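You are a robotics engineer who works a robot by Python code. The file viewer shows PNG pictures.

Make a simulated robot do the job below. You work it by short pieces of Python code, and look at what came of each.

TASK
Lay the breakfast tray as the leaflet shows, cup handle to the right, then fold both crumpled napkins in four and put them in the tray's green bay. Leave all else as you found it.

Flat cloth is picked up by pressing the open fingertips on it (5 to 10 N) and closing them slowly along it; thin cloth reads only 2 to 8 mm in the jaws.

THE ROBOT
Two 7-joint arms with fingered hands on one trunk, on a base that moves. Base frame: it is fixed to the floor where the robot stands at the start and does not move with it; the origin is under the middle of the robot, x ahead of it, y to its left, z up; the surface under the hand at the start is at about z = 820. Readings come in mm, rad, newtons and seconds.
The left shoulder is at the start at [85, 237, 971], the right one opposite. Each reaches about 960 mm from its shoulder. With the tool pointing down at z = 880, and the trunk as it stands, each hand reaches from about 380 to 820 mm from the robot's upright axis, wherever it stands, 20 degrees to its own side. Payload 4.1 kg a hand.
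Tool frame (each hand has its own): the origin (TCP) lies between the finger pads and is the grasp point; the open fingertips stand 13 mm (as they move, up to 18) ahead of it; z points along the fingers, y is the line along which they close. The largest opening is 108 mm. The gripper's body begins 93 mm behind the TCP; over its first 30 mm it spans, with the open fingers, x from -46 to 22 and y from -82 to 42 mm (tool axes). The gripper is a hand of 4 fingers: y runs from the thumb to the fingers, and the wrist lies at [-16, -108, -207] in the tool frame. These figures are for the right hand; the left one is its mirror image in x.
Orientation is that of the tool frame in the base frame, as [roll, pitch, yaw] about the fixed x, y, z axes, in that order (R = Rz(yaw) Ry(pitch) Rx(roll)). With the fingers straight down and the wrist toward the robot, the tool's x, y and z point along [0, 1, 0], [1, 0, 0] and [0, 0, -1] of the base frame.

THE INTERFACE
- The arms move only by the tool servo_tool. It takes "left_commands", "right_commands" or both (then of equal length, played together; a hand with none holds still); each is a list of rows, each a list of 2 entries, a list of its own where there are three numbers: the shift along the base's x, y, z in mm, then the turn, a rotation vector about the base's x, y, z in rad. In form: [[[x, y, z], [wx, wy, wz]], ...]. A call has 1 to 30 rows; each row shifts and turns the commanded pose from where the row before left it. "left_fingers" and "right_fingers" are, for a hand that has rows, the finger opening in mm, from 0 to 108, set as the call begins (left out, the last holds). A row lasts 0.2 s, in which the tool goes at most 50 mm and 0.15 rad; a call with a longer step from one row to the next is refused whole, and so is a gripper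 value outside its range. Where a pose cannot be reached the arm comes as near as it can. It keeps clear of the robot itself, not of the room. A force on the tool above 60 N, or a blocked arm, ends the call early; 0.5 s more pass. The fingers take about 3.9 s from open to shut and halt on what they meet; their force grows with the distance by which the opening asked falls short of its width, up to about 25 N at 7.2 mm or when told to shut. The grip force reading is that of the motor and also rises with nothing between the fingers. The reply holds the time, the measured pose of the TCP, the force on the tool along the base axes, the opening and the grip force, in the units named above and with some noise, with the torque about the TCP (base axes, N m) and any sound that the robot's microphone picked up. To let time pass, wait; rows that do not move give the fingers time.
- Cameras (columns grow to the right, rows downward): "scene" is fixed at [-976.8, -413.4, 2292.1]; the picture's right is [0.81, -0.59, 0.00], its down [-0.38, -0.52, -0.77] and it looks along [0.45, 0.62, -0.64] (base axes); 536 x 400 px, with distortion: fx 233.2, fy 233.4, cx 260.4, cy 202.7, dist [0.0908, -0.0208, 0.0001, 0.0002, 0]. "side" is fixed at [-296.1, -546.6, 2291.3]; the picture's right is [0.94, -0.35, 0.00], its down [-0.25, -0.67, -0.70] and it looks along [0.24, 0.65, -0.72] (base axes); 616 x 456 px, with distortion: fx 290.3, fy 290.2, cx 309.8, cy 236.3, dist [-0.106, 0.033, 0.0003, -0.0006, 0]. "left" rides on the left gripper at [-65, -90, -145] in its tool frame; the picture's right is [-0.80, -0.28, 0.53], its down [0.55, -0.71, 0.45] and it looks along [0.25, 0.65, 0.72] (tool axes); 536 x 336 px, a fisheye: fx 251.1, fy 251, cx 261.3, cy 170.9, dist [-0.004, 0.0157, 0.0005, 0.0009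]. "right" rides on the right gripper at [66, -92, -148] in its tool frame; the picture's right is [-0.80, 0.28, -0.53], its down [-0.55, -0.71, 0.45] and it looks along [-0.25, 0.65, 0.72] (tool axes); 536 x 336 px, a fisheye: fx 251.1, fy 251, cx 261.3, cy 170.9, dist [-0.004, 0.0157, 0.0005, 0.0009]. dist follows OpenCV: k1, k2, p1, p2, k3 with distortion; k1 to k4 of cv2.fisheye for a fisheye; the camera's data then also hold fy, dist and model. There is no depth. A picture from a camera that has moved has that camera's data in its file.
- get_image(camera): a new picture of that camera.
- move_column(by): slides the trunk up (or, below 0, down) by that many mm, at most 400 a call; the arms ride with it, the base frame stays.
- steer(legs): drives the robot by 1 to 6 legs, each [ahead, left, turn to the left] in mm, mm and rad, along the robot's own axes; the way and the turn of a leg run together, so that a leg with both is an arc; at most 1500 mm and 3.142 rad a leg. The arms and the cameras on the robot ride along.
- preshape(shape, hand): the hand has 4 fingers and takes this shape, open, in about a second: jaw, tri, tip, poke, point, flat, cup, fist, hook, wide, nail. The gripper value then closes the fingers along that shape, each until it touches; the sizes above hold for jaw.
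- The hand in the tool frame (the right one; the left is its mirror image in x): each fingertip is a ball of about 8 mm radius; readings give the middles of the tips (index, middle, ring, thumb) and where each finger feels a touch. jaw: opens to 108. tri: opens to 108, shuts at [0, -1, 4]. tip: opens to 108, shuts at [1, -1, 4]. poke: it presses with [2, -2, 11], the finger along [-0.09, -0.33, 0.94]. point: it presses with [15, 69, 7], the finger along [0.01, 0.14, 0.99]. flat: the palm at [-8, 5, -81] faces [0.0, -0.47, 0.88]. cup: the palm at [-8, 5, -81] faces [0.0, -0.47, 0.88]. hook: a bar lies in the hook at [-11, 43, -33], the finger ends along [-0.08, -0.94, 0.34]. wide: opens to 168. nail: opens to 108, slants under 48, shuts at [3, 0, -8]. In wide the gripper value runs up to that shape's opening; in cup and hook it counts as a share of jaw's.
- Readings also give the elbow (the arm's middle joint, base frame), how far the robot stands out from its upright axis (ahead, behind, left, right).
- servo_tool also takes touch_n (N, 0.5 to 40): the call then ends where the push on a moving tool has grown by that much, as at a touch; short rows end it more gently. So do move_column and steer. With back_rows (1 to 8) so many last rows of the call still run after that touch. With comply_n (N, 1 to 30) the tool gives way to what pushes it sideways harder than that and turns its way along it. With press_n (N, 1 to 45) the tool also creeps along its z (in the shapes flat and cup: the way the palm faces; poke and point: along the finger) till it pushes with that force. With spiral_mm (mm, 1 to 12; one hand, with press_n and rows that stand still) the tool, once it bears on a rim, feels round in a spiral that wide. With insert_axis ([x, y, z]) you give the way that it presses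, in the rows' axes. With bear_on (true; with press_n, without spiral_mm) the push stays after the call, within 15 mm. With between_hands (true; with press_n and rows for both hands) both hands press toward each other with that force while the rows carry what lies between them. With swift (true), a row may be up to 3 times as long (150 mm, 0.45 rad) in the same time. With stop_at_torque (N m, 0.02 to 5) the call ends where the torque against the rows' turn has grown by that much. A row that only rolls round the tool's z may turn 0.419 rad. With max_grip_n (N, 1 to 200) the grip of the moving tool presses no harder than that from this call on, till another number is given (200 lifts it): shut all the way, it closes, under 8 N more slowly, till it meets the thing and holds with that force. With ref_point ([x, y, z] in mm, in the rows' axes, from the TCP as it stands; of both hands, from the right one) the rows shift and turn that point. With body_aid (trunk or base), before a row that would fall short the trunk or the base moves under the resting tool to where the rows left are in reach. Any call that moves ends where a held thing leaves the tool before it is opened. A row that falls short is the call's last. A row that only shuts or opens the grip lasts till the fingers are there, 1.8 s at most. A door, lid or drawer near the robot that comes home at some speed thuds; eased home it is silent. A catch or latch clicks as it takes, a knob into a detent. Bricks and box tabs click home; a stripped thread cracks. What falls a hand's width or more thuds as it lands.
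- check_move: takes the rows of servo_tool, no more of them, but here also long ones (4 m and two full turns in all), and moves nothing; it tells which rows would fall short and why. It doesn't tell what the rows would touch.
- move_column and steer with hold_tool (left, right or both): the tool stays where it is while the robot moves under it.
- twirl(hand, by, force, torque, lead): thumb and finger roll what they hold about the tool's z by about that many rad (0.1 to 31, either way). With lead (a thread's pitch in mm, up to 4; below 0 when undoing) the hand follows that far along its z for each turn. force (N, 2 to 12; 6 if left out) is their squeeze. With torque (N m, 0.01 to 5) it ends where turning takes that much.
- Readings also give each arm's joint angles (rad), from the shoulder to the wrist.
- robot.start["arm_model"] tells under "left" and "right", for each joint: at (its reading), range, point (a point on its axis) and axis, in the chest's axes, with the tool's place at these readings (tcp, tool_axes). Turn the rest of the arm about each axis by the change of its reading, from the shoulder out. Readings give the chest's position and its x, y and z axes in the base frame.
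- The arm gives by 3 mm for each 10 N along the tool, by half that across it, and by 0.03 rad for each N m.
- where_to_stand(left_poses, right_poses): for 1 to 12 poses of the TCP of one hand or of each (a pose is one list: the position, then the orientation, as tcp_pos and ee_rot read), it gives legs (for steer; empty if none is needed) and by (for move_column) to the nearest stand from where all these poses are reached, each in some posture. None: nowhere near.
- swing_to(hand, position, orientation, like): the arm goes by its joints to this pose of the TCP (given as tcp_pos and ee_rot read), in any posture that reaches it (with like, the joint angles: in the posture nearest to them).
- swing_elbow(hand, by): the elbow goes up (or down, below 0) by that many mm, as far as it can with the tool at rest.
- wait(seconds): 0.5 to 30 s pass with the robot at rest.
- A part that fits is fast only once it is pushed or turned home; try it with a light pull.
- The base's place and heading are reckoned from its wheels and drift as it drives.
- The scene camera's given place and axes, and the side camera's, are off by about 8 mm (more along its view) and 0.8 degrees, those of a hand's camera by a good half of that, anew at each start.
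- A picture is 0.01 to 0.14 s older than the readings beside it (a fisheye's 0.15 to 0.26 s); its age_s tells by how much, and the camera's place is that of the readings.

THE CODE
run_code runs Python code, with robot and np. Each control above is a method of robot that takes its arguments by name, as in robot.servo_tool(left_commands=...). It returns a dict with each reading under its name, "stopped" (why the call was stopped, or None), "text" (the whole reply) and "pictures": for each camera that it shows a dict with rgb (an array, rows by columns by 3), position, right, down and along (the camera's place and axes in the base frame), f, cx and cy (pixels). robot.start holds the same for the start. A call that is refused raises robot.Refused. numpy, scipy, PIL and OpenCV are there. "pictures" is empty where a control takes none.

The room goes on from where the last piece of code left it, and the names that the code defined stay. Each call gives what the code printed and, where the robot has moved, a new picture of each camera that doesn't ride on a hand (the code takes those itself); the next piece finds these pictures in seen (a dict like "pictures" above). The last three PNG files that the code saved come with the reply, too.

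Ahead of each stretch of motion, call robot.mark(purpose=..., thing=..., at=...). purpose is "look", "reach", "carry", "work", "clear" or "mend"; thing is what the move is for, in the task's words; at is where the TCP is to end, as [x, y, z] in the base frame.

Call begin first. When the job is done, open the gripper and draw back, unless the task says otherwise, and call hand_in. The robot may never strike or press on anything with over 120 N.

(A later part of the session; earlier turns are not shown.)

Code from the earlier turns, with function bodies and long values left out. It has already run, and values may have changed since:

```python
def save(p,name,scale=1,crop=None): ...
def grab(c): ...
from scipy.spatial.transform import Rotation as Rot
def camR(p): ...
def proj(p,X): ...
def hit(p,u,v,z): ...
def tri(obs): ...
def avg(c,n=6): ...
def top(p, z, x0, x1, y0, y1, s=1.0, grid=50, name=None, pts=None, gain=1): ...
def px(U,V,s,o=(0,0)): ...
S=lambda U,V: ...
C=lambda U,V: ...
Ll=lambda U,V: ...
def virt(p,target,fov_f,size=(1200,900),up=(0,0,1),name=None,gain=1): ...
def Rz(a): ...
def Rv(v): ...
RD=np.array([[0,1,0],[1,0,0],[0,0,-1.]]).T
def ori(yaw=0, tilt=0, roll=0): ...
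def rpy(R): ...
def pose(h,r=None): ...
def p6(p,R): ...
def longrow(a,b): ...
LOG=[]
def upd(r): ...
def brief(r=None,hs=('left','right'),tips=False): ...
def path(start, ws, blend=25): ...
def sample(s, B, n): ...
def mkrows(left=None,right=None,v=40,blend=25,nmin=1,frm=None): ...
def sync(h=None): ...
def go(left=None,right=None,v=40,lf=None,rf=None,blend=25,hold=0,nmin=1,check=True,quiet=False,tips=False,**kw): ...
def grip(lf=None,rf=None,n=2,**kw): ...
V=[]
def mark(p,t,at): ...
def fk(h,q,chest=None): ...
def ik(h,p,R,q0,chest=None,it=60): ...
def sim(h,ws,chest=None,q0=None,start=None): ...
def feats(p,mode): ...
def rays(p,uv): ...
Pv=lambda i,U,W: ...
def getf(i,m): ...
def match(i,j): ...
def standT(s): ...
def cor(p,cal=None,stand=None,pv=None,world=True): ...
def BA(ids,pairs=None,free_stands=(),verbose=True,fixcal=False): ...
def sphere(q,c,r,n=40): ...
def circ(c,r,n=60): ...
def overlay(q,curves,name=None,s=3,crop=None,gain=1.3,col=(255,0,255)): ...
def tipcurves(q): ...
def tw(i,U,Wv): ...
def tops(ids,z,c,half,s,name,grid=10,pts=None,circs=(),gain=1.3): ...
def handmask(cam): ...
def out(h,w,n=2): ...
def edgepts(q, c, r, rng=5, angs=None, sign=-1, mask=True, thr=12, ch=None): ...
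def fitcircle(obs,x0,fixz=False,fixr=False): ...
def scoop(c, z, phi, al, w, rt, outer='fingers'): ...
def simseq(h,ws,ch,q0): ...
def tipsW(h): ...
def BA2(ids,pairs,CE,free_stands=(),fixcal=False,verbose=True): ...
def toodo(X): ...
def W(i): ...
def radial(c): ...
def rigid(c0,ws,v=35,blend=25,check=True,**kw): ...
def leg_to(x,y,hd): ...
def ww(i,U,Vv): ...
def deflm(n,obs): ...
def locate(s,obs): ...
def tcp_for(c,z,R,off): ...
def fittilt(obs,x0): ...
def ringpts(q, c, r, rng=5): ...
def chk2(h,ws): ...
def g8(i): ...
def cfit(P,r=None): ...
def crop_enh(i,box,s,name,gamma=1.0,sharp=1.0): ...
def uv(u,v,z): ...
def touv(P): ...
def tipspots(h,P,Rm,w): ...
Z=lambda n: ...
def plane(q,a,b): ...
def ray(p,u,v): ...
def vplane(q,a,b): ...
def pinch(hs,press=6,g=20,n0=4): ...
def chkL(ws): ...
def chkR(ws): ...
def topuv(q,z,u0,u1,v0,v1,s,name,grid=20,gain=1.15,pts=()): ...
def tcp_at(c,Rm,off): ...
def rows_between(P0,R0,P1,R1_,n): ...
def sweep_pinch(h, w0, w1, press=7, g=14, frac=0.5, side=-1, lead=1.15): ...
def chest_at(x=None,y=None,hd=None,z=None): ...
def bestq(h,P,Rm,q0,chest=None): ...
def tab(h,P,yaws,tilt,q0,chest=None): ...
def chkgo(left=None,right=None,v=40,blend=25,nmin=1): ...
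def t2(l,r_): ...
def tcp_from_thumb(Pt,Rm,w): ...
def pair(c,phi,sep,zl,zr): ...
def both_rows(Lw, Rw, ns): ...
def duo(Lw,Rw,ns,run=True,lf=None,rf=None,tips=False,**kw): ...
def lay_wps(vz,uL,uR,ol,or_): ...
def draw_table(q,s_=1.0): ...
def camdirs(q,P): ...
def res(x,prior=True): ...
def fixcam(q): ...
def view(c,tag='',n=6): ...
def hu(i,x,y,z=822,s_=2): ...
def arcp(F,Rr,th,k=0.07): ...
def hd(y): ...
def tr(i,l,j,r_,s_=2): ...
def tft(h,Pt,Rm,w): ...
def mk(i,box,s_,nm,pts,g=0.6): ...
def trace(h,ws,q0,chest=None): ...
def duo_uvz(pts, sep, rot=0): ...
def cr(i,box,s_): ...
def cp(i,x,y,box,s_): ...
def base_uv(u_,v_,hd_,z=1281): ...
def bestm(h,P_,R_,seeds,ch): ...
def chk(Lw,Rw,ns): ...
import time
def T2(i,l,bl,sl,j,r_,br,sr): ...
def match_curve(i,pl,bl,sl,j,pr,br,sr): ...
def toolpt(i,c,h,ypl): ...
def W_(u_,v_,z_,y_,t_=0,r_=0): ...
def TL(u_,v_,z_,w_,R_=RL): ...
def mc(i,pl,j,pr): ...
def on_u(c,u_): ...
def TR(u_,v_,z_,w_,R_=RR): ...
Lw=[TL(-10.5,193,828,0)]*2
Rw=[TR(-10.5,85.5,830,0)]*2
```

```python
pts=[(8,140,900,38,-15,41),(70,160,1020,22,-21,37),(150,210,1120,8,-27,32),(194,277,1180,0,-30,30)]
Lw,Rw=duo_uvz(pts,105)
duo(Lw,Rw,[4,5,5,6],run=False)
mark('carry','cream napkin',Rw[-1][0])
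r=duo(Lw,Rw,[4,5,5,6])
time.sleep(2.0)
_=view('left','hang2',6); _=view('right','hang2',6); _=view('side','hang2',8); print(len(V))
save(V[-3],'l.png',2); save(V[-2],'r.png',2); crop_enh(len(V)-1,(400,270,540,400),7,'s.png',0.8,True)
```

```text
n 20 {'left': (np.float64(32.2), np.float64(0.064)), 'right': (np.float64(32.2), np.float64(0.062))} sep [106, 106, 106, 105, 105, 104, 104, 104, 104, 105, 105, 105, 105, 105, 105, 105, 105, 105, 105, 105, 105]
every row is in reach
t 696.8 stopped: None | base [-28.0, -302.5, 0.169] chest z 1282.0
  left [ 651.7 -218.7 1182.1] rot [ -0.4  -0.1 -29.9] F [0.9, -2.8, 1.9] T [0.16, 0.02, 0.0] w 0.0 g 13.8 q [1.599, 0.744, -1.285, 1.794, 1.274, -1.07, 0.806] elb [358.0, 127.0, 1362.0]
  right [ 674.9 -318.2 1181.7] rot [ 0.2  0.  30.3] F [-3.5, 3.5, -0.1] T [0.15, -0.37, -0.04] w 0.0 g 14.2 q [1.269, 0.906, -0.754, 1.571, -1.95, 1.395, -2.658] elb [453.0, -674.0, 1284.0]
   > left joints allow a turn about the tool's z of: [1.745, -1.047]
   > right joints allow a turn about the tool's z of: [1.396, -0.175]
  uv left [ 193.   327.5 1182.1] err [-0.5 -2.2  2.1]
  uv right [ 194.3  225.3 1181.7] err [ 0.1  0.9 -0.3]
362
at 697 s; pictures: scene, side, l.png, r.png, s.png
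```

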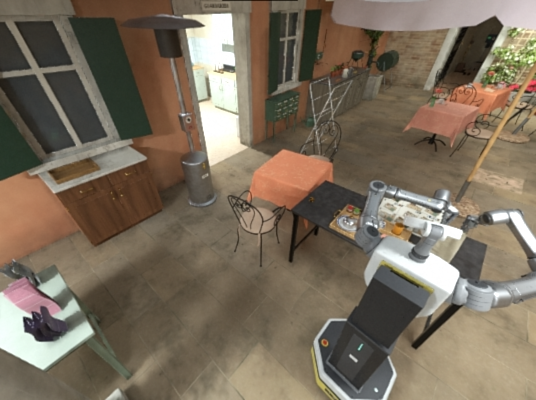

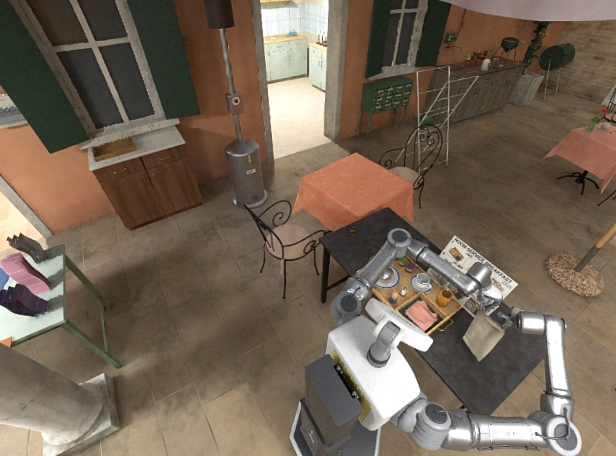

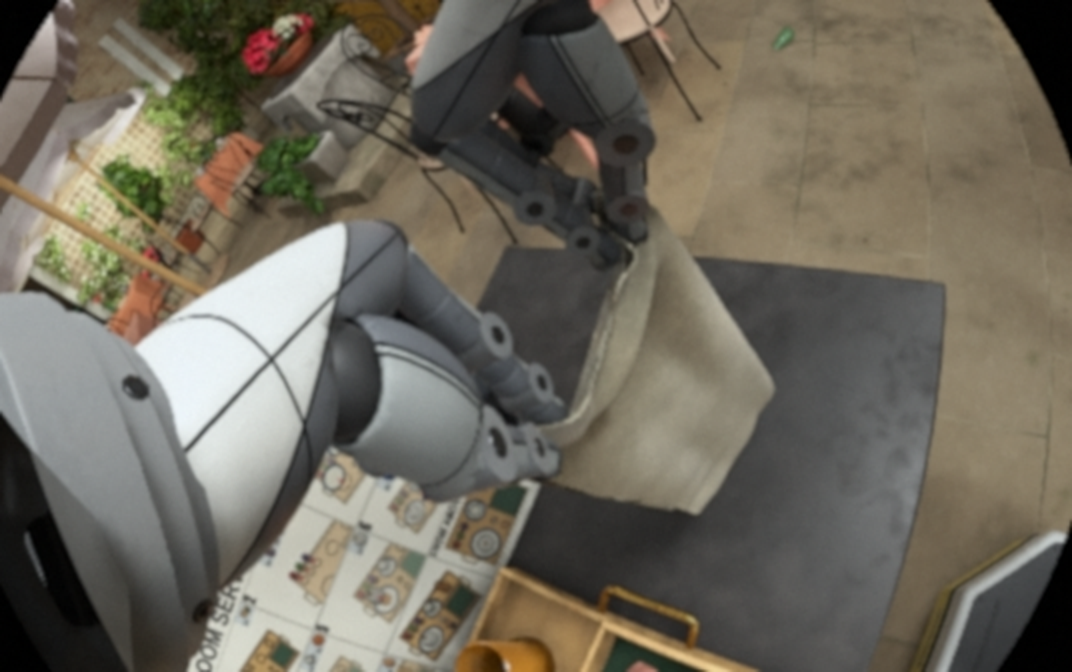

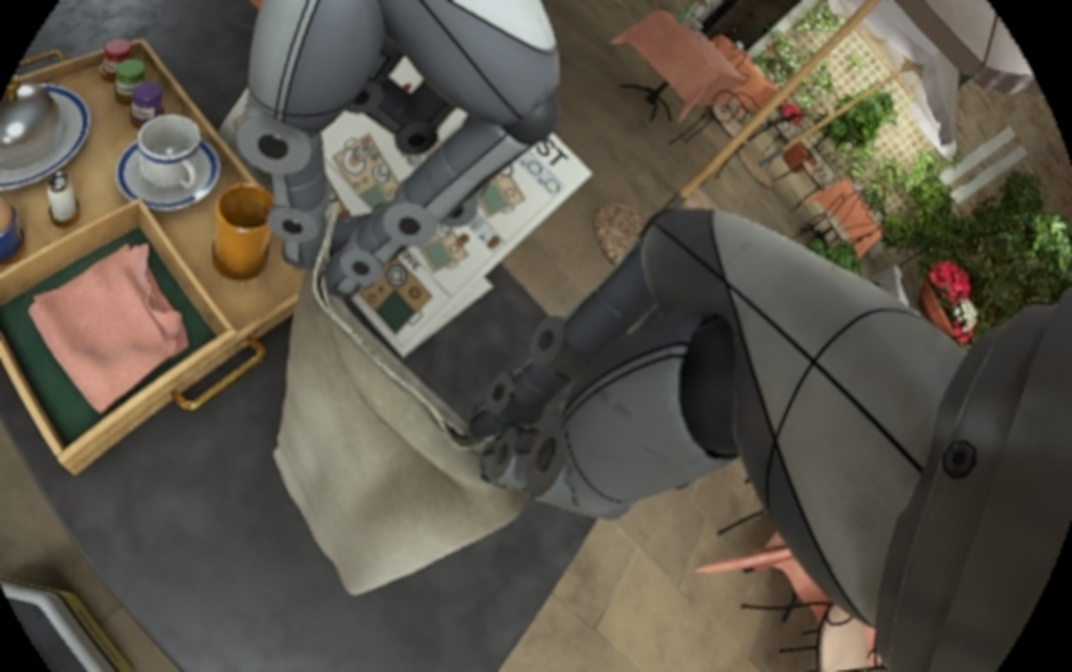

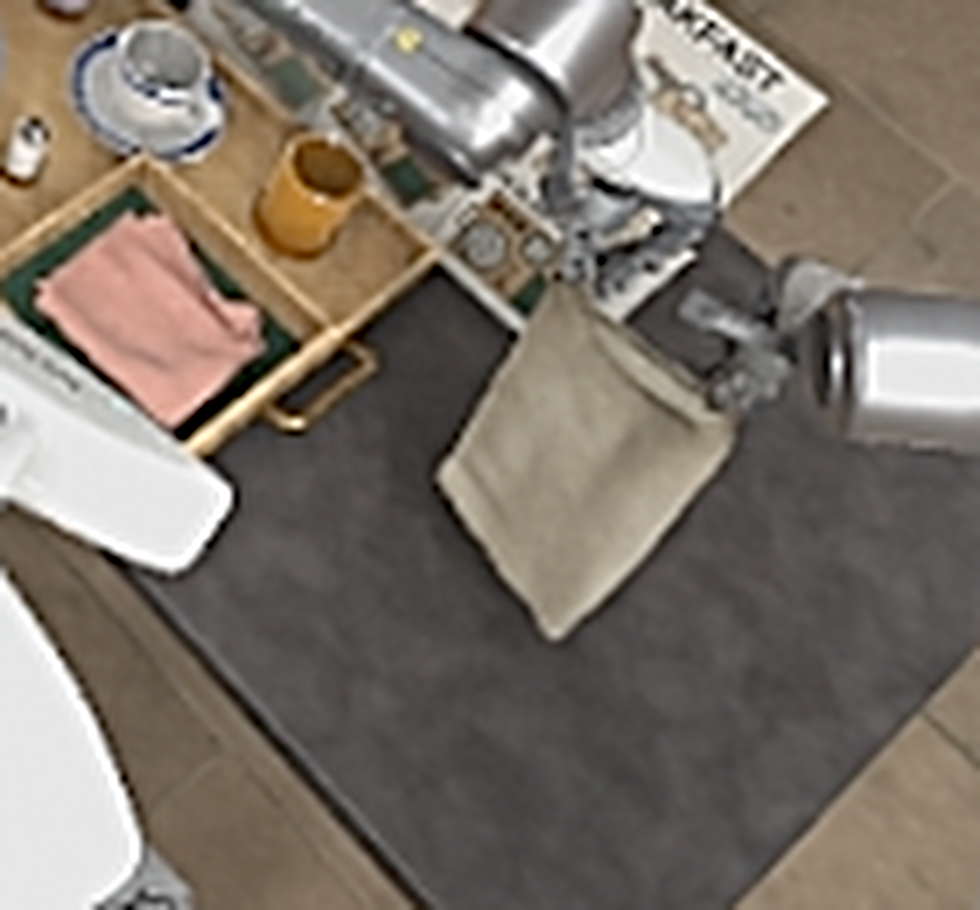

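```python
print('hem corner',tr(359,(697,514),360,(275,455)),'crease corner',tr(359,(774,389),360,(356,595)))
crop_enh(359,(260,170,400,280),7,'l.png',0.9,1.5)
crop_enh(360,(0,90,200,310),5,'r.png',0.9,1.5)
print('bay top corners (867)',[hu(360,*p,867) for p in [(137,205),(230,333),(66,458)]])
print('pink',[hu(360,*p,836) for p in [(147,246),(126,246),(187,343),(183,315),(100,411),(30,312),(36,297)]])
print('tray outer', tr(359,(506,568),360,(300,290)))
```

```text
hem corner (array([195. , 315.9, 906.1]), np.float64(0.1)) crease corner (array([166.1, 182.8, 884.9]), np.float64(0.0))
bay top corners (867) [array([239.9, 640.1, 867. ]), array([245.8, 444.4, 867. ]), array([ 44.9, 437. , 867. ])]
pink [array([233.9, 604.4, 836. ]), array([212.5, 618. , 836. ]), array([210.9, 473.9, 836. ]), array([224.9, 503.9, 836. ]), array([ 95.8, 466.5, 836. ]), array([ 81.7, 604.9, 836. ]), array([ 94.8, 617.5, 836. ])]
tray outer (array([300.3, 412.7, 966.9]), np.float64(8.7))
at 697 s; pictures: l.png, r.png
```

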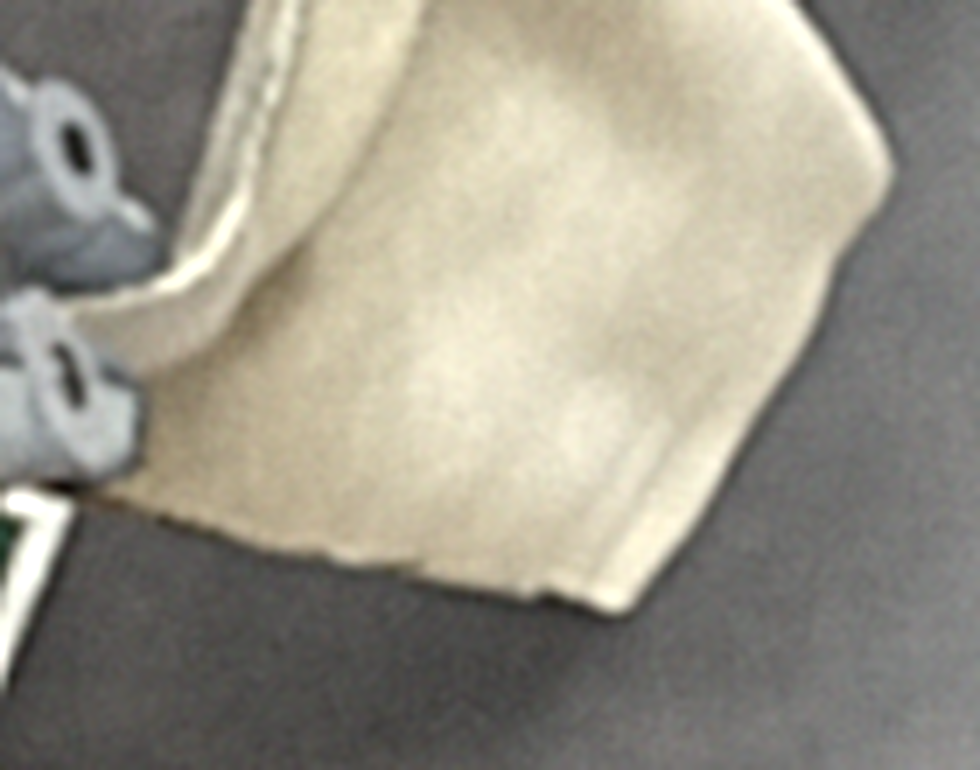

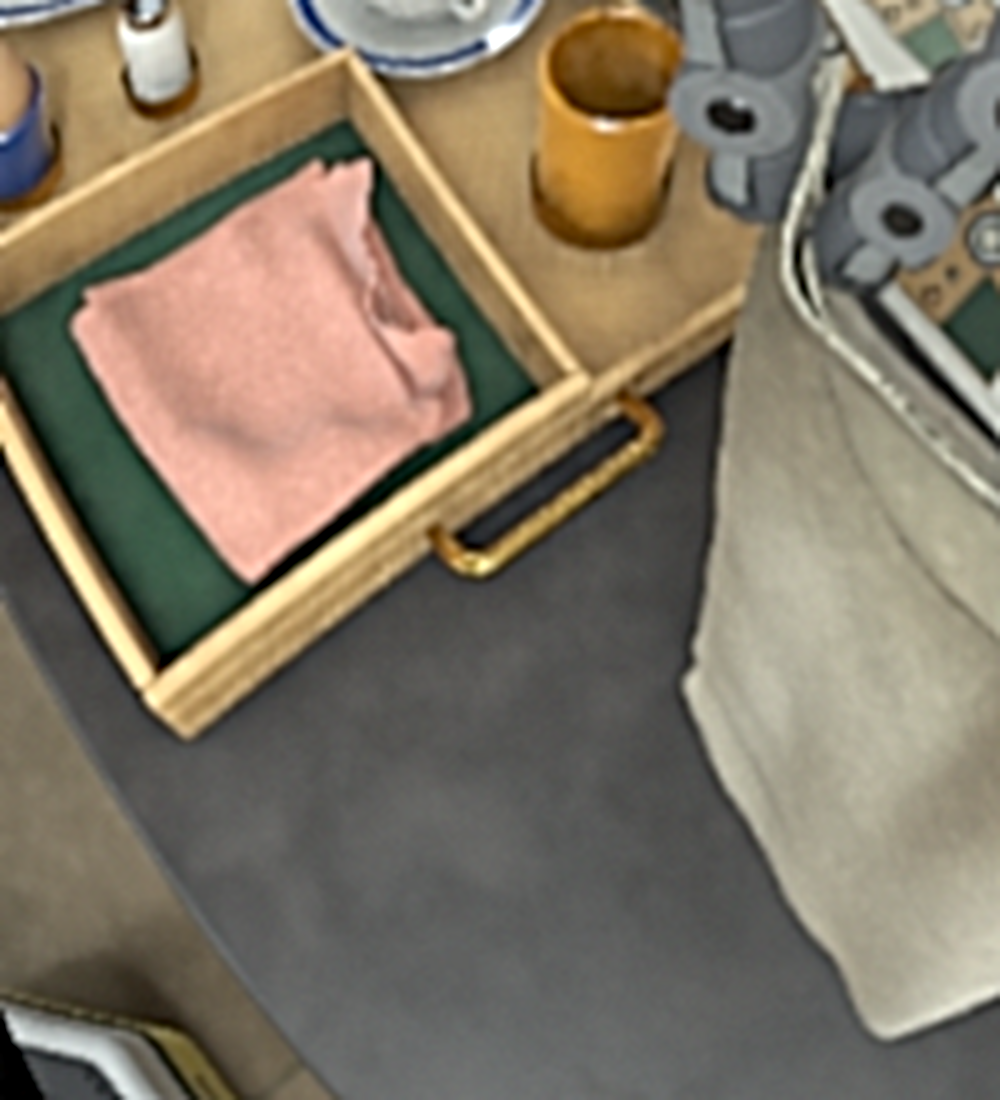

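```python
time.sleep(1.0)
_=view('left','hang2b',8); _=view('right','hang2b',8); _=view('side','hang2b',10); print(len(V))
crop_enh(362,(300,160,400,270),8,'l.png',0.9,1.5)
crop_enh(363,(120,200,230,310),8,'r.png',0.9,1.5)
crop_enh(364,(450,300,520,370),12,'s.png',0.9,1.5)
```

```text
365
at 697 s; pictures: l.png, r.png, s.png
```

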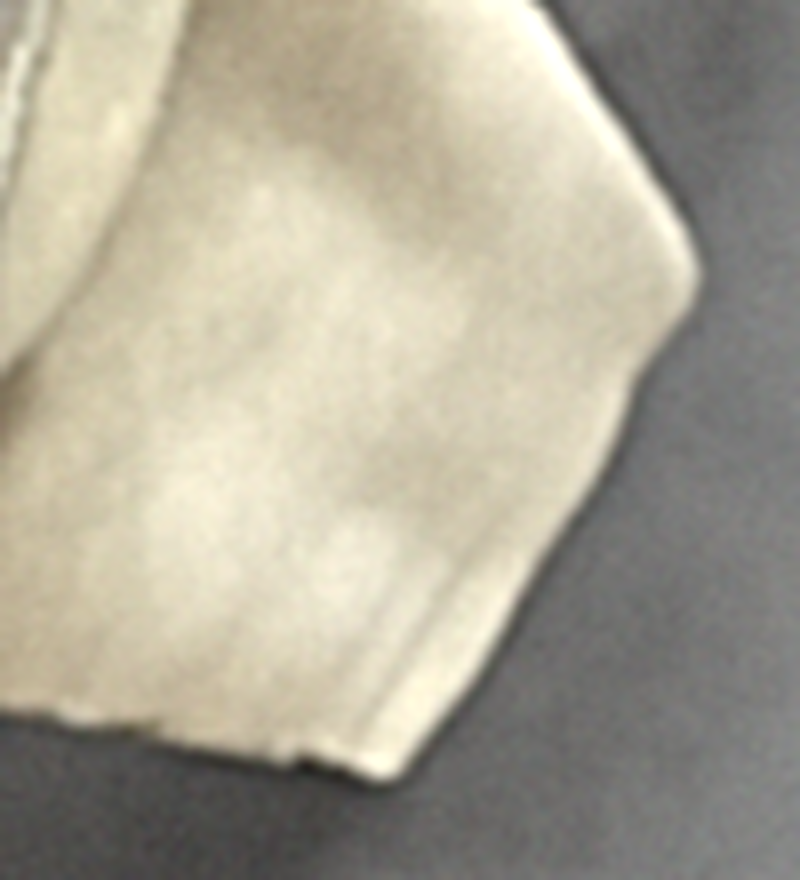

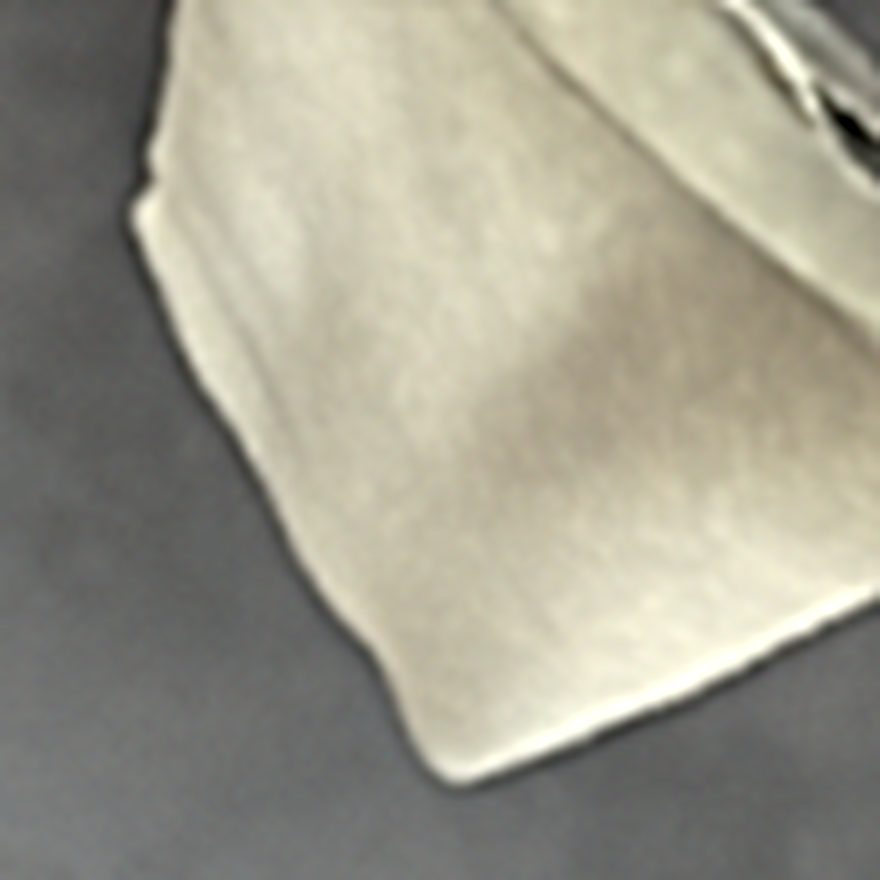

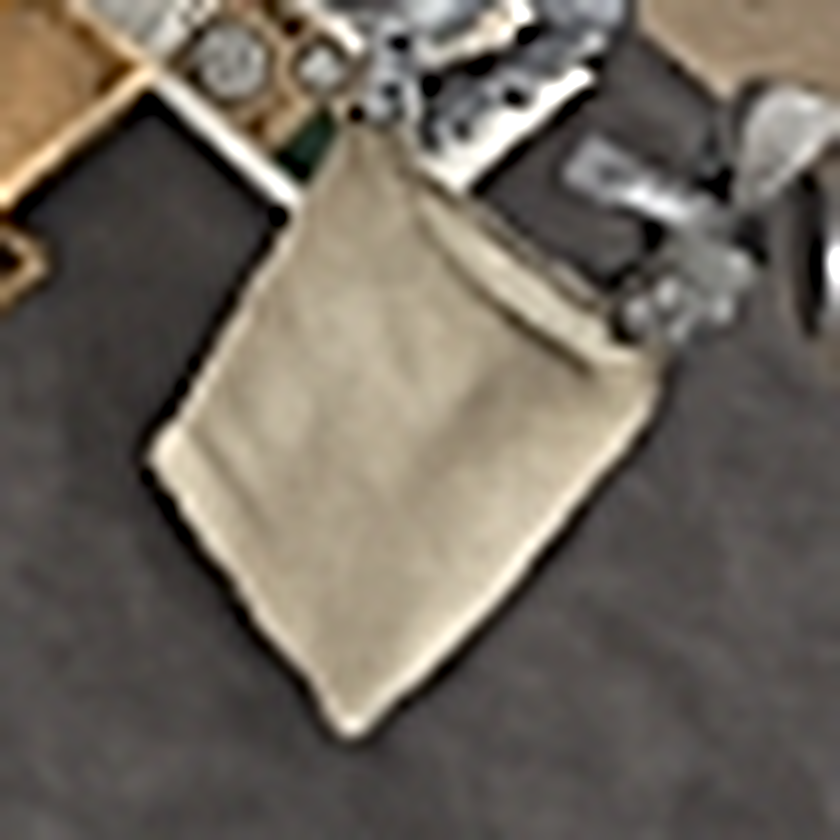

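```python
for nm,l_,r_,s_ in [('hem',(390,778),(135,215),(150,458)),('crease',(702,272),(457,783),(350,738))]:
    cs=[cp(362,*l_,(300,160),8),cp(363,*r_,(120,200),8),cp(364,*s_,(450,300),12)]
    X,e=tri(cs); print(nm,touv(X),np.round(e,1).tolist(),[touv(hit(*c,903)) for c in cs])
# glass, cup
crop_enh(360,(40,40,160,160),8,'r.png',0.9,1.0)
crop_enh(339,(0,0,120,80),6,'l.png',0.9,1.0)
print('glass top',tr(317,(197,180),360,(246,205)),'glass top2',tr(317,(197,180),309,(206,131)))
print('glass base near edge',hu(360,237,279,828),hu(317,192,262,828))
print('cup top',tr(317,(119,113),360,(169,137)))
```

```text
hem [195.7 315.5 901.8] [[0.3, -0.0], [1.2, 1.4], [-0.4, -0.6]] [array([196. , 315.7, 903. ]), array([195.4, 318.4, 903. ]), array([194.1, 312.1, 903. ])]
crease [162.1 186.7 902.9] [[0.1, -0.6], [0.5, -0.1], [-0.4, -0.1]] [array([162. , 187.8, 903. ]), array([161.4, 187.1, 903. ]), array([163.2, 185.3, 903. ])]
glass top (array([325.7, 541.7, 914.4]), np.float64(0.1)) glass top2 (array([332. , 548.9, 904.1]), np.float64(0.5))
glass base near edge [304.7 512.6 828. ] [305.9 513.3 828. ]
cup top (array([308.3, 695. , 895.7]), np.float64(0.3))
at 697 s; pictures: r.png, l.png
```

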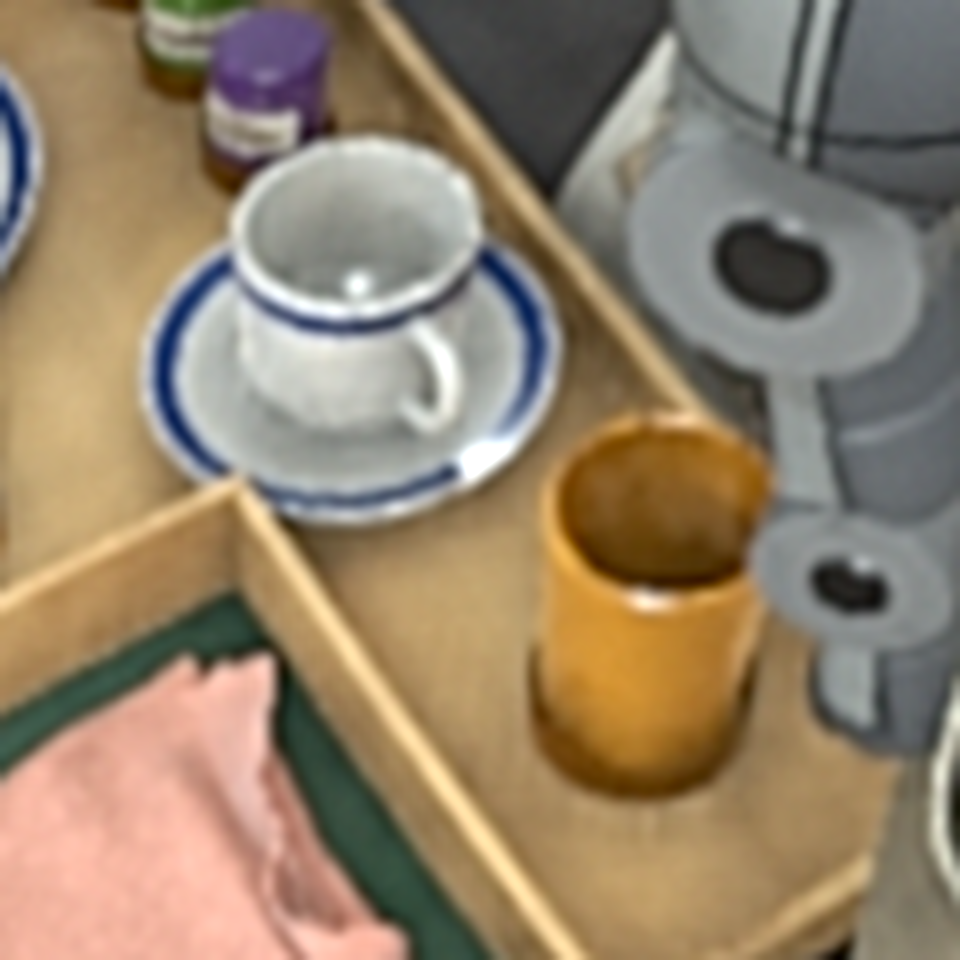

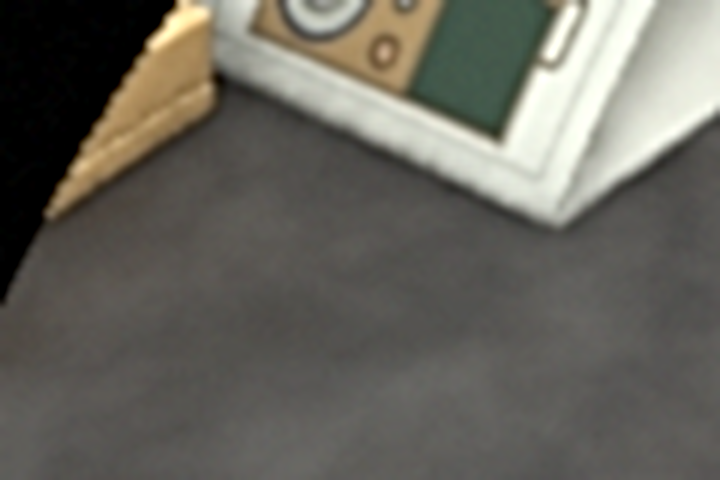

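```python
def pairw(u_,v_,z_,t_,yl,yr,sep=102,dz=0,du=0):
    return (uv(u_-du/2,v_+sep/2,z_+dz/2),ori(yl,t_)),(uv(u_+du/2,v_-sep/2,z_-dz/2+1),ori(yr,t_))
ps=[pairw(202,380,1182,0,-30,30,102,5,3),pairw(216,505,1178,0,-30,30,102,8,8),pairw(220,542,1155,0,-30,30,102,8,10)]
Lw=[p[0] for p in ps]; Rw=[p[1] for p in ps]
duo(Lw,Rw,[6,6,6],run=False)
mark('carry','cream napkin',Rw[-1][0])
r=duo(Lw,Rw,[6,6,6])
time.sleep(2.0)
_=view('left','overbay',6); _=view('right','overbay',6); _=view('side','overbay',8); print(len(V))
save(V[-3],'l.png',2); save(V[-2],'r.png',2); crop_enh(len(V)-1,(380,250,490,360),8,'s.png',0.8,True)
```

```text
n 18 {'left': (np.float64(26.5), np.float64(0.0)), 'right': (np.float64(26.6), np.float64(0.0))} sep [105, 104, 103, 103, 102, 102, 102, 101, 101, 102, 102, 102, 102, 102, 102, 102, 102, 102, 102]
every row is in reach
t 701.4 stopped: None | base [-27.9, -302.5, 0.169] chest z 1280.9
  left [ 616.3   47.  1159.1] rot [ -0.2  -0.1 -29.8] F [2.1, -2.7, 2.0] T [0.05, 0.23, -0.02] w 0.0 g 14.2 q [1.389, 1.243, -1.203, 1.874, 1.536, -0.944, 0.302] elb [219.0, 272.0, 1353.0]
  right [ 647.2  -49.1 1151.8] rot [ 0.1  0.  30.3] F [-1.7, 3.4, 0.3] T [0.11, 0.15, 0.14] w 0.0 g 13.6 q [1.517, 0.33, -0.92, 1.159, -2.175, 1.368, -2.443] elb [480.0, -438.0, 1295.0]
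   > left joints allow a turn about the tool's z of: [2.094, -0.873]
   > right joints allow a turn about the tool's z of: [1.222, -0.349]
  uv left [ 215.5  594.6 1159.1] err [0.2 1.7 0.1]
  uv right [ 225.1  494.1 1151.8] err [-0.6  3.  -0.2]
368
at 702 s; pictures: scene, side, l.png, r.png, s.png
```

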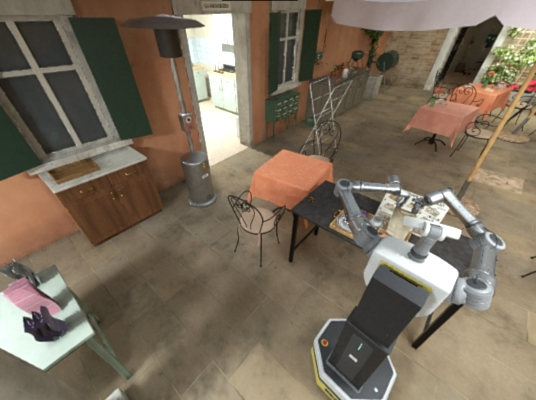

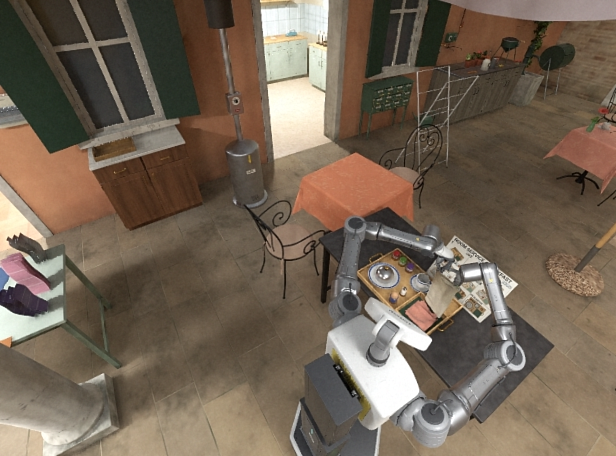

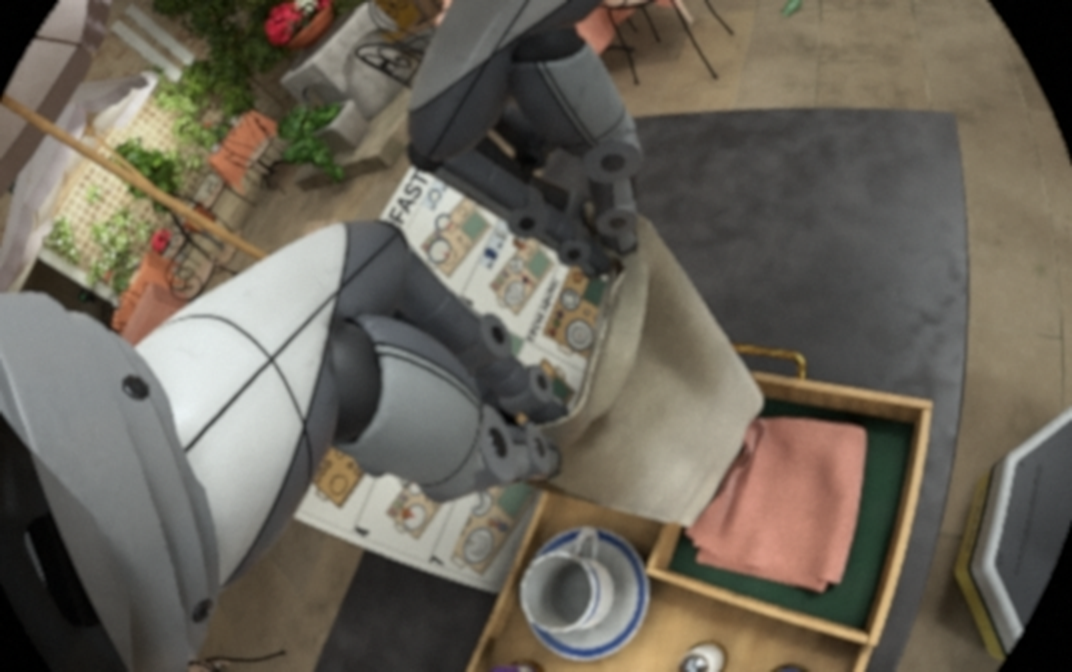

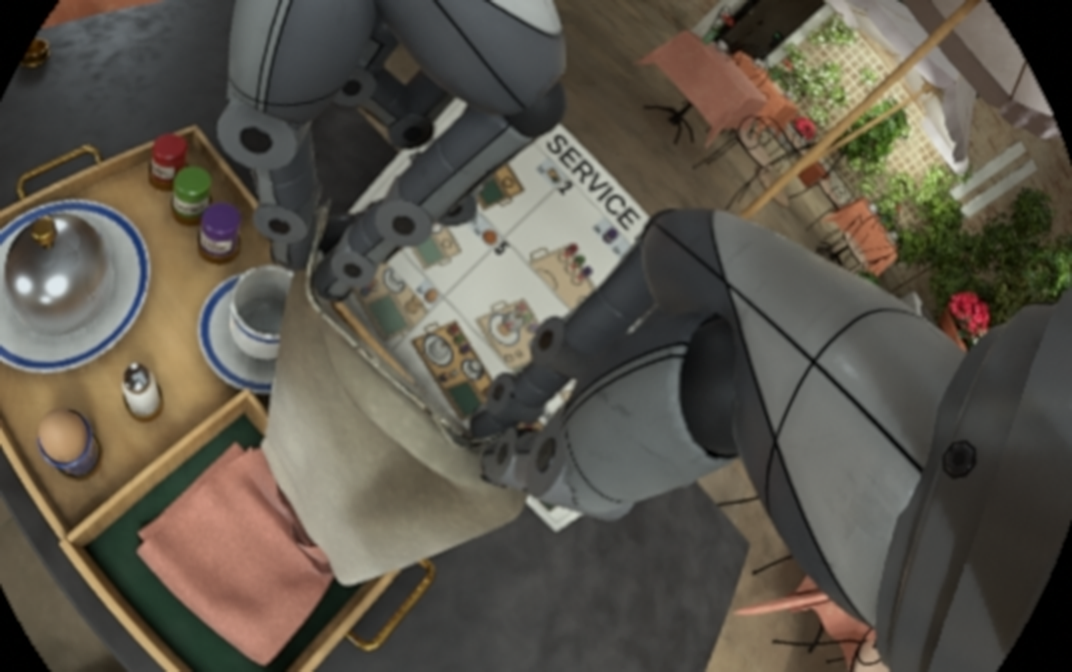

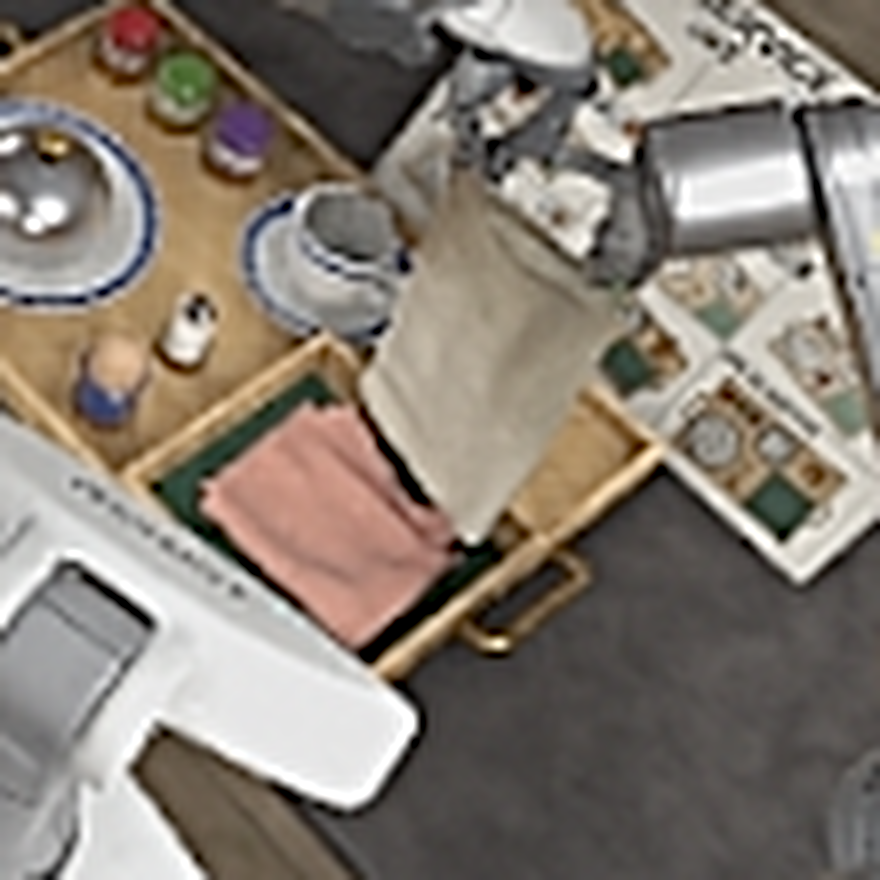

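```python
def P2(i,x,y): return (V[i],(x+.5)/2-.5,(y+.5)/2-.5)
for nm,cs in [('hem',[P2(365,688,527),P2(366,261,445),cp(367,360,388,(380,250),8)]),('crease',[P2(365,764,402),P2(366,345,584),cp(367,470,543,(380,250),8)])]:
    X,e=tri(cs); print(nm,touv(X),np.round(e,1).tolist(),[touv(hit(*c,876)) for c in cs])
print('bay wall tops L',[hu(365,*p,867) for p in [(652,570),(868,641),(927,405)]],'R',[hu(366,*p,867) for p in [(248,394),(68,541)]])
print('pink corner z',tr(365,(824,591),366,(138,551)),tr(365,(866,431),366,(263,664)))
print('pink L',[hu(365,*p,838) for p in [(698,560),(824,591),(866,431),(760,420)]])
```

```text
hem [219.8 595.4 889.4] [[0.2, -0.9], [0.8, 0.1], [-0.5, -0.2]] [array([223.3, 596.5, 876. ]), array([222. , 598.7, 876. ]), array([231. , 596.4, 876. ])]
crease [193.4 468.5 881.2] [[-0.8, -1.7], [0.3, -0.2], [-0.7, 0.0]] [array([192.3, 469.6, 876. ]), array([193.7, 467.9, 876. ]), array([200.5, 467.1, 876. ])]
bay wall tops L [array([242.5, 643.9, 867. ]), array([ 41.2, 641.8, 867. ]), array([ 42.7, 439.9, 867. ])] R [array([244.5, 643.2, 867. ]), array([ 41.1, 640. , 867. ])]
pink corner z (array([ 84.6, 610.8, 807.3]), np.float64(3.4)) (array([ 94.7, 465.7, 840.3]), np.float64(0.3))
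pink L [array([212.7, 621.5, 838. ]), array([ 91. , 613.2, 838. ]), array([ 94. , 464.8, 838. ]), array([199.3, 476. , 838. ])]
at 702 s; pictures: none, as the robot has not moved
```

```python
def laypath(yl,yr,vc=546):
    # (u,z,tilt, dz(left higher), du(right further))
    P_=[(224,1128,0,10,8),(216,1108,0,10,8),(172,1070,0,10,8),(116,1018,0,9,8),(56,960,0,9,6)]
    return [pairw(u_,vc,z_,t_,yl,yr,101,dz,du) for u_,z_,t_,dz,du in P_]
def foldpath(yl,yr,vc=546,uc=72,z0=845):
    o_=[]
    for (du_,dz_),t_ in zip([(12,127),(52,114),(92,83),(116,49),(127,19)],[0,-2,-4,-6,-8]):
        n_=np.array([du_,dz_])/np.hypot(du_,dz_)
        o_.append(pairw(uc+du_,vc,z0+dz_,t_,yl,yr,101,7*n_[1],4-7*n_[0]))
    return o_
for yl,yr in [(-19,41),(-18,38),(-20,36)]:
    ps=laypath(yl,yr)+foldpath(yl,yr)
    print(yl,yr,chk([p[0] for p in ps],[p[1] for p in ps],[4,2,3,3,3,3,3,3,3,3]))
```

```text
-19 41 every row is in reach
-18 38 every row is in reach
-20 36 every row is in reach
at 702 s; pictures: scene, side
```

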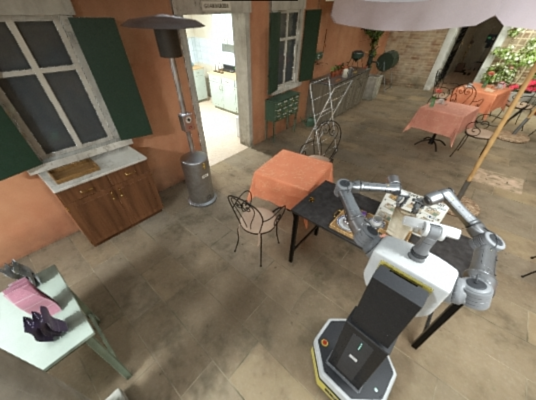

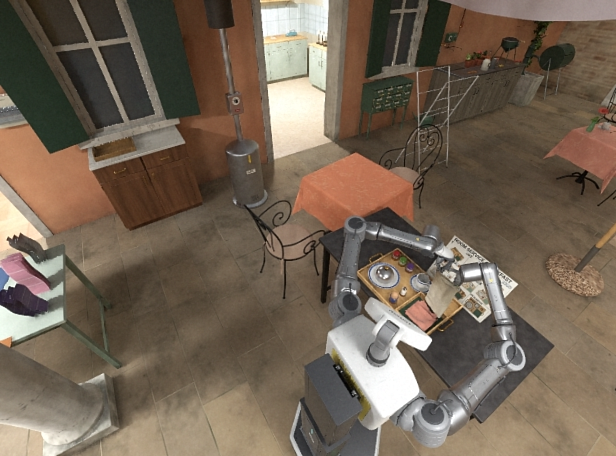

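```python
ps=laypath(-17,39)
ps=[pairw(224,546,1136,0,-17,39,101,10,8)]+ps
Lw=[p[0] for p in ps]; Rw=[p[1] for p in ps]
duo(Lw,Rw,[5,3,3,4,4,5],run=False)
mark('work','cream napkin',Rw[-1][0])
r=duo(Lw,Rw,[5,3,3,4,4,5])
time.sleep(1.0)
_=view('left','halflaid',6); _=view('right','halflaid',6); _=view('side','halflaid',10); print(len(V))
save(V[-3],'l.png',2); save(V[-2],'r.png',2); crop_enh(len(V)-1,(380,270,470,360),10,'s.png',0.8,True)
```

```text
n 24 {'left': (np.float64(21.2), np.float64(0.048)), 'right': (np.float64(21.0), np.float64(0.033))} sep [102, 102, 102, 101, 101, 101, 101, 101, 101, 101, 101, 101, 101, 101, 101, 101, 101, 101, 101, 101, 101, 101, 101, 101, 101]
every row is in reach
t 707.7 stopped: None | base [-27.9, -302.5, 0.169] chest z 1281.8
  left [457.1  15.3 965.1] rot [ -0.2  -0.3 -16.7] F [0.5, -0.2, 2.5] T [0.08, 0.15, -0.02] w 0.0 g 14.2 q [0.86, 1.328, -1.321, 2.358, 0.539, -0.885, 1.114] elb [134.0, 311.0, 1248.0]
  right [484.2 -81.7 955.3] rot [ 0.1 -0.  38.8] F [-1.1, 3.4, 0.1] T [-0.15, 0.02, 0.04] w 0.0 g 13.9 q [1.157, 0.361, -1.115, 1.724, -2.468, 1.356, -2.149] elb [460.0, -495.0, 1158.0]
   > left joints allow a turn about the tool's z of: [0.698, -0.873]
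   > right joints allow a turn about the tool's z of: [1.396, -0.698]
  uv left [ 53.2 597.8 965.1] err [-0.1  1.3  0.6]
  uv right [ 58.9 497.3 955.3] err [-0.5  1.7 -1.2]
371
at 708 s; pictures: scene, side, l.png, r.png, s.png
```

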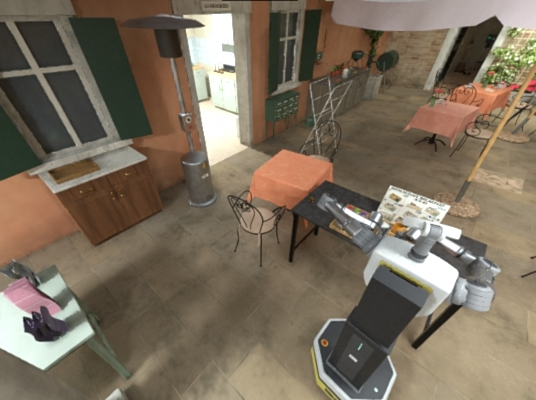

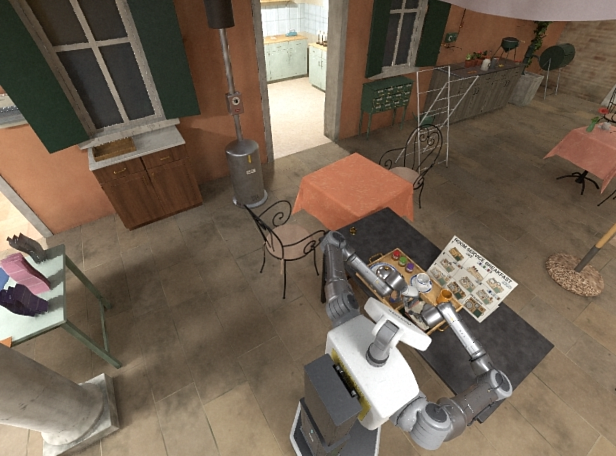

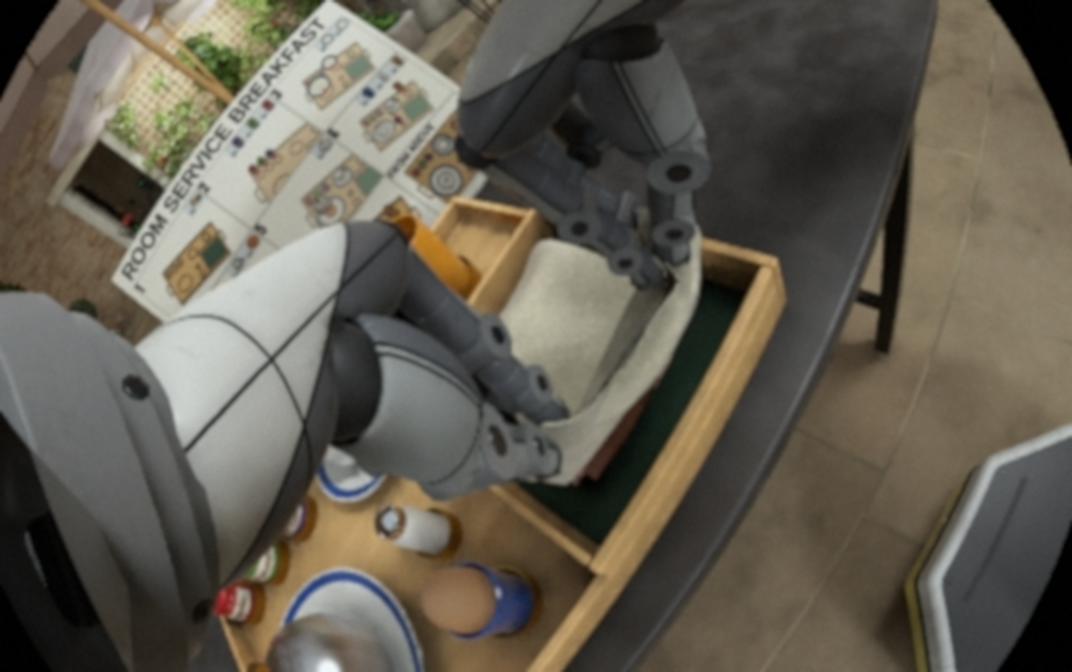

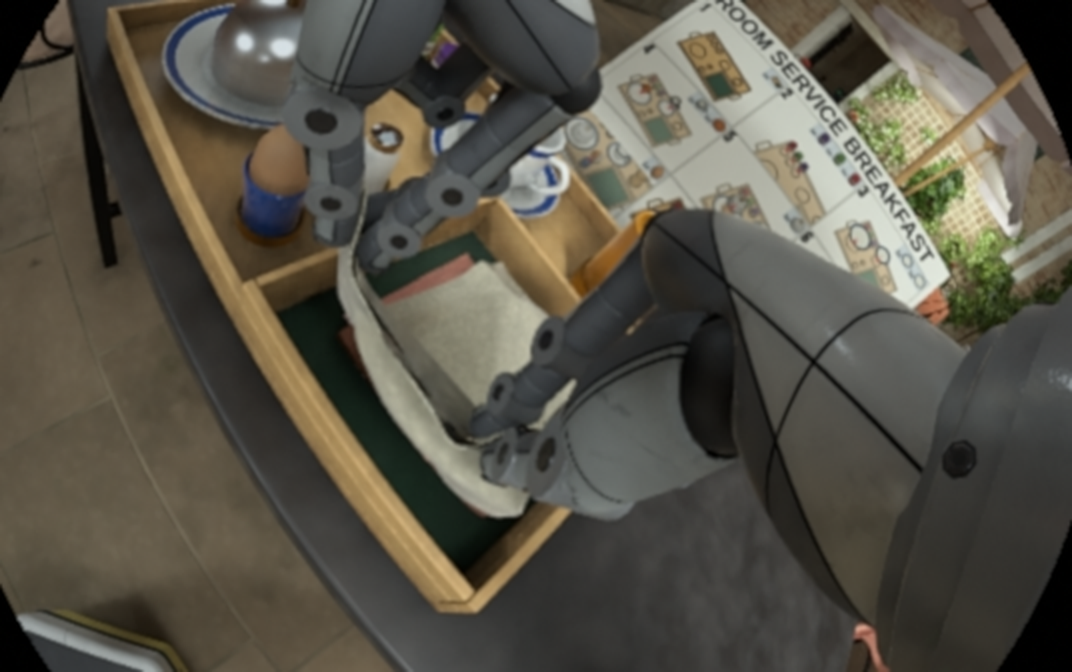

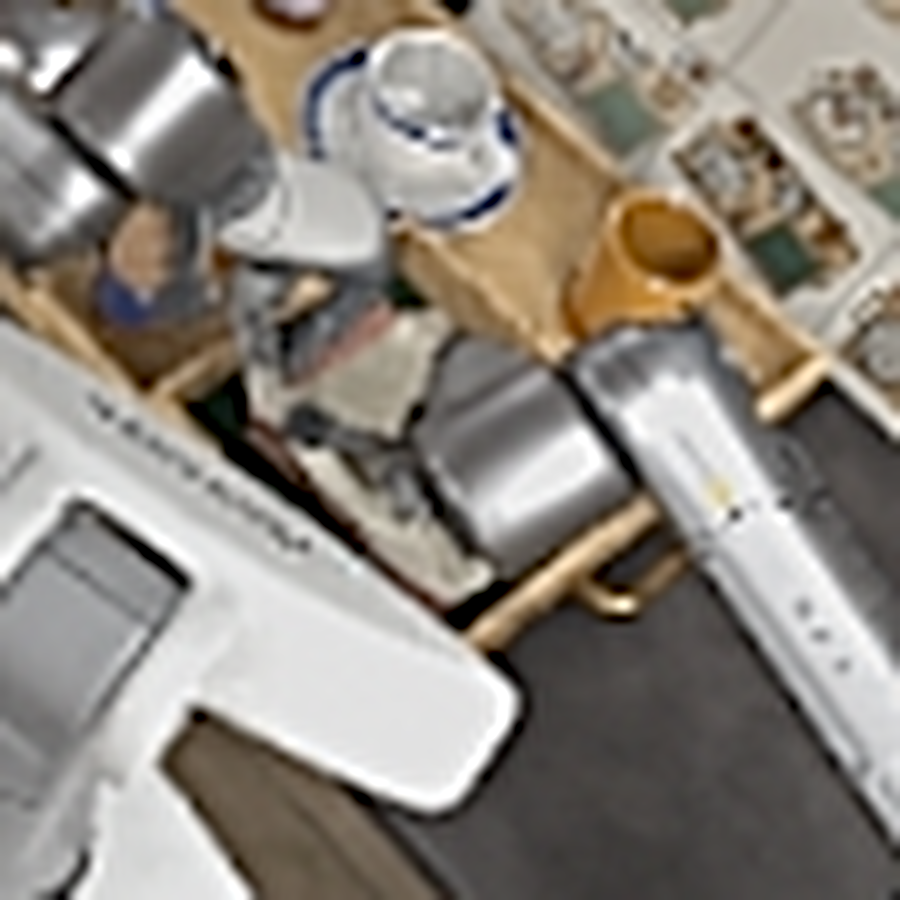

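```python
crop_enh(369,(160,90,310,240),7,'r.png',0.9,1.5)
crop_enh(368,(220,90,380,260),6,'l.png',0.9,1.5)
for z in (842,848):
    print(z,'R',[hu(369,*p,z) for p in [(478,262),(502,263),(530,298),(548,316),(385,304)]],'L',[hu(368,*p,z) for p in [(541,240),(520,283),(503,312),(575,245)]])
print('pink corner',hu(369,467,254,838),'wall',hu(369,500,199,867),hu(369,578,300,867),hu(368,533,212,867))
```

```text
842 R [array([210.1, 608.3, 842. ]), array([230.6, 599.9, 842. ]), array([232.3, 564.9, 842. ]), array([236.5, 545.7, 842. ]), array([120.5, 607.1, 842. ])] L [array([247.6, 462.6, 842. ]), array([238.5, 505.9, 842. ]), array([235.7, 534.5, 842. ]), array([210., 458., 842.])]
848 R [array([204.1, 606.1, 848. ]), array([224.1, 598. , 848. ]), array([225.8, 563.8, 848. ]), array([229.9, 545. , 848. ]), array([116.6, 605. , 848. ])] L [array([240.9, 465.3, 848. ]), array([232. , 507.7, 848. ]), array([229.2, 535.7, 848. ]), array([204. , 460.8, 848. ])]
pink corner [209.7 619.2 838. ] wall [246.2 641.3 867. ] [246.7 541.2 867. ] [248.1 451.1 867. ]
at 708 s; pictures: r.png, l.png
```

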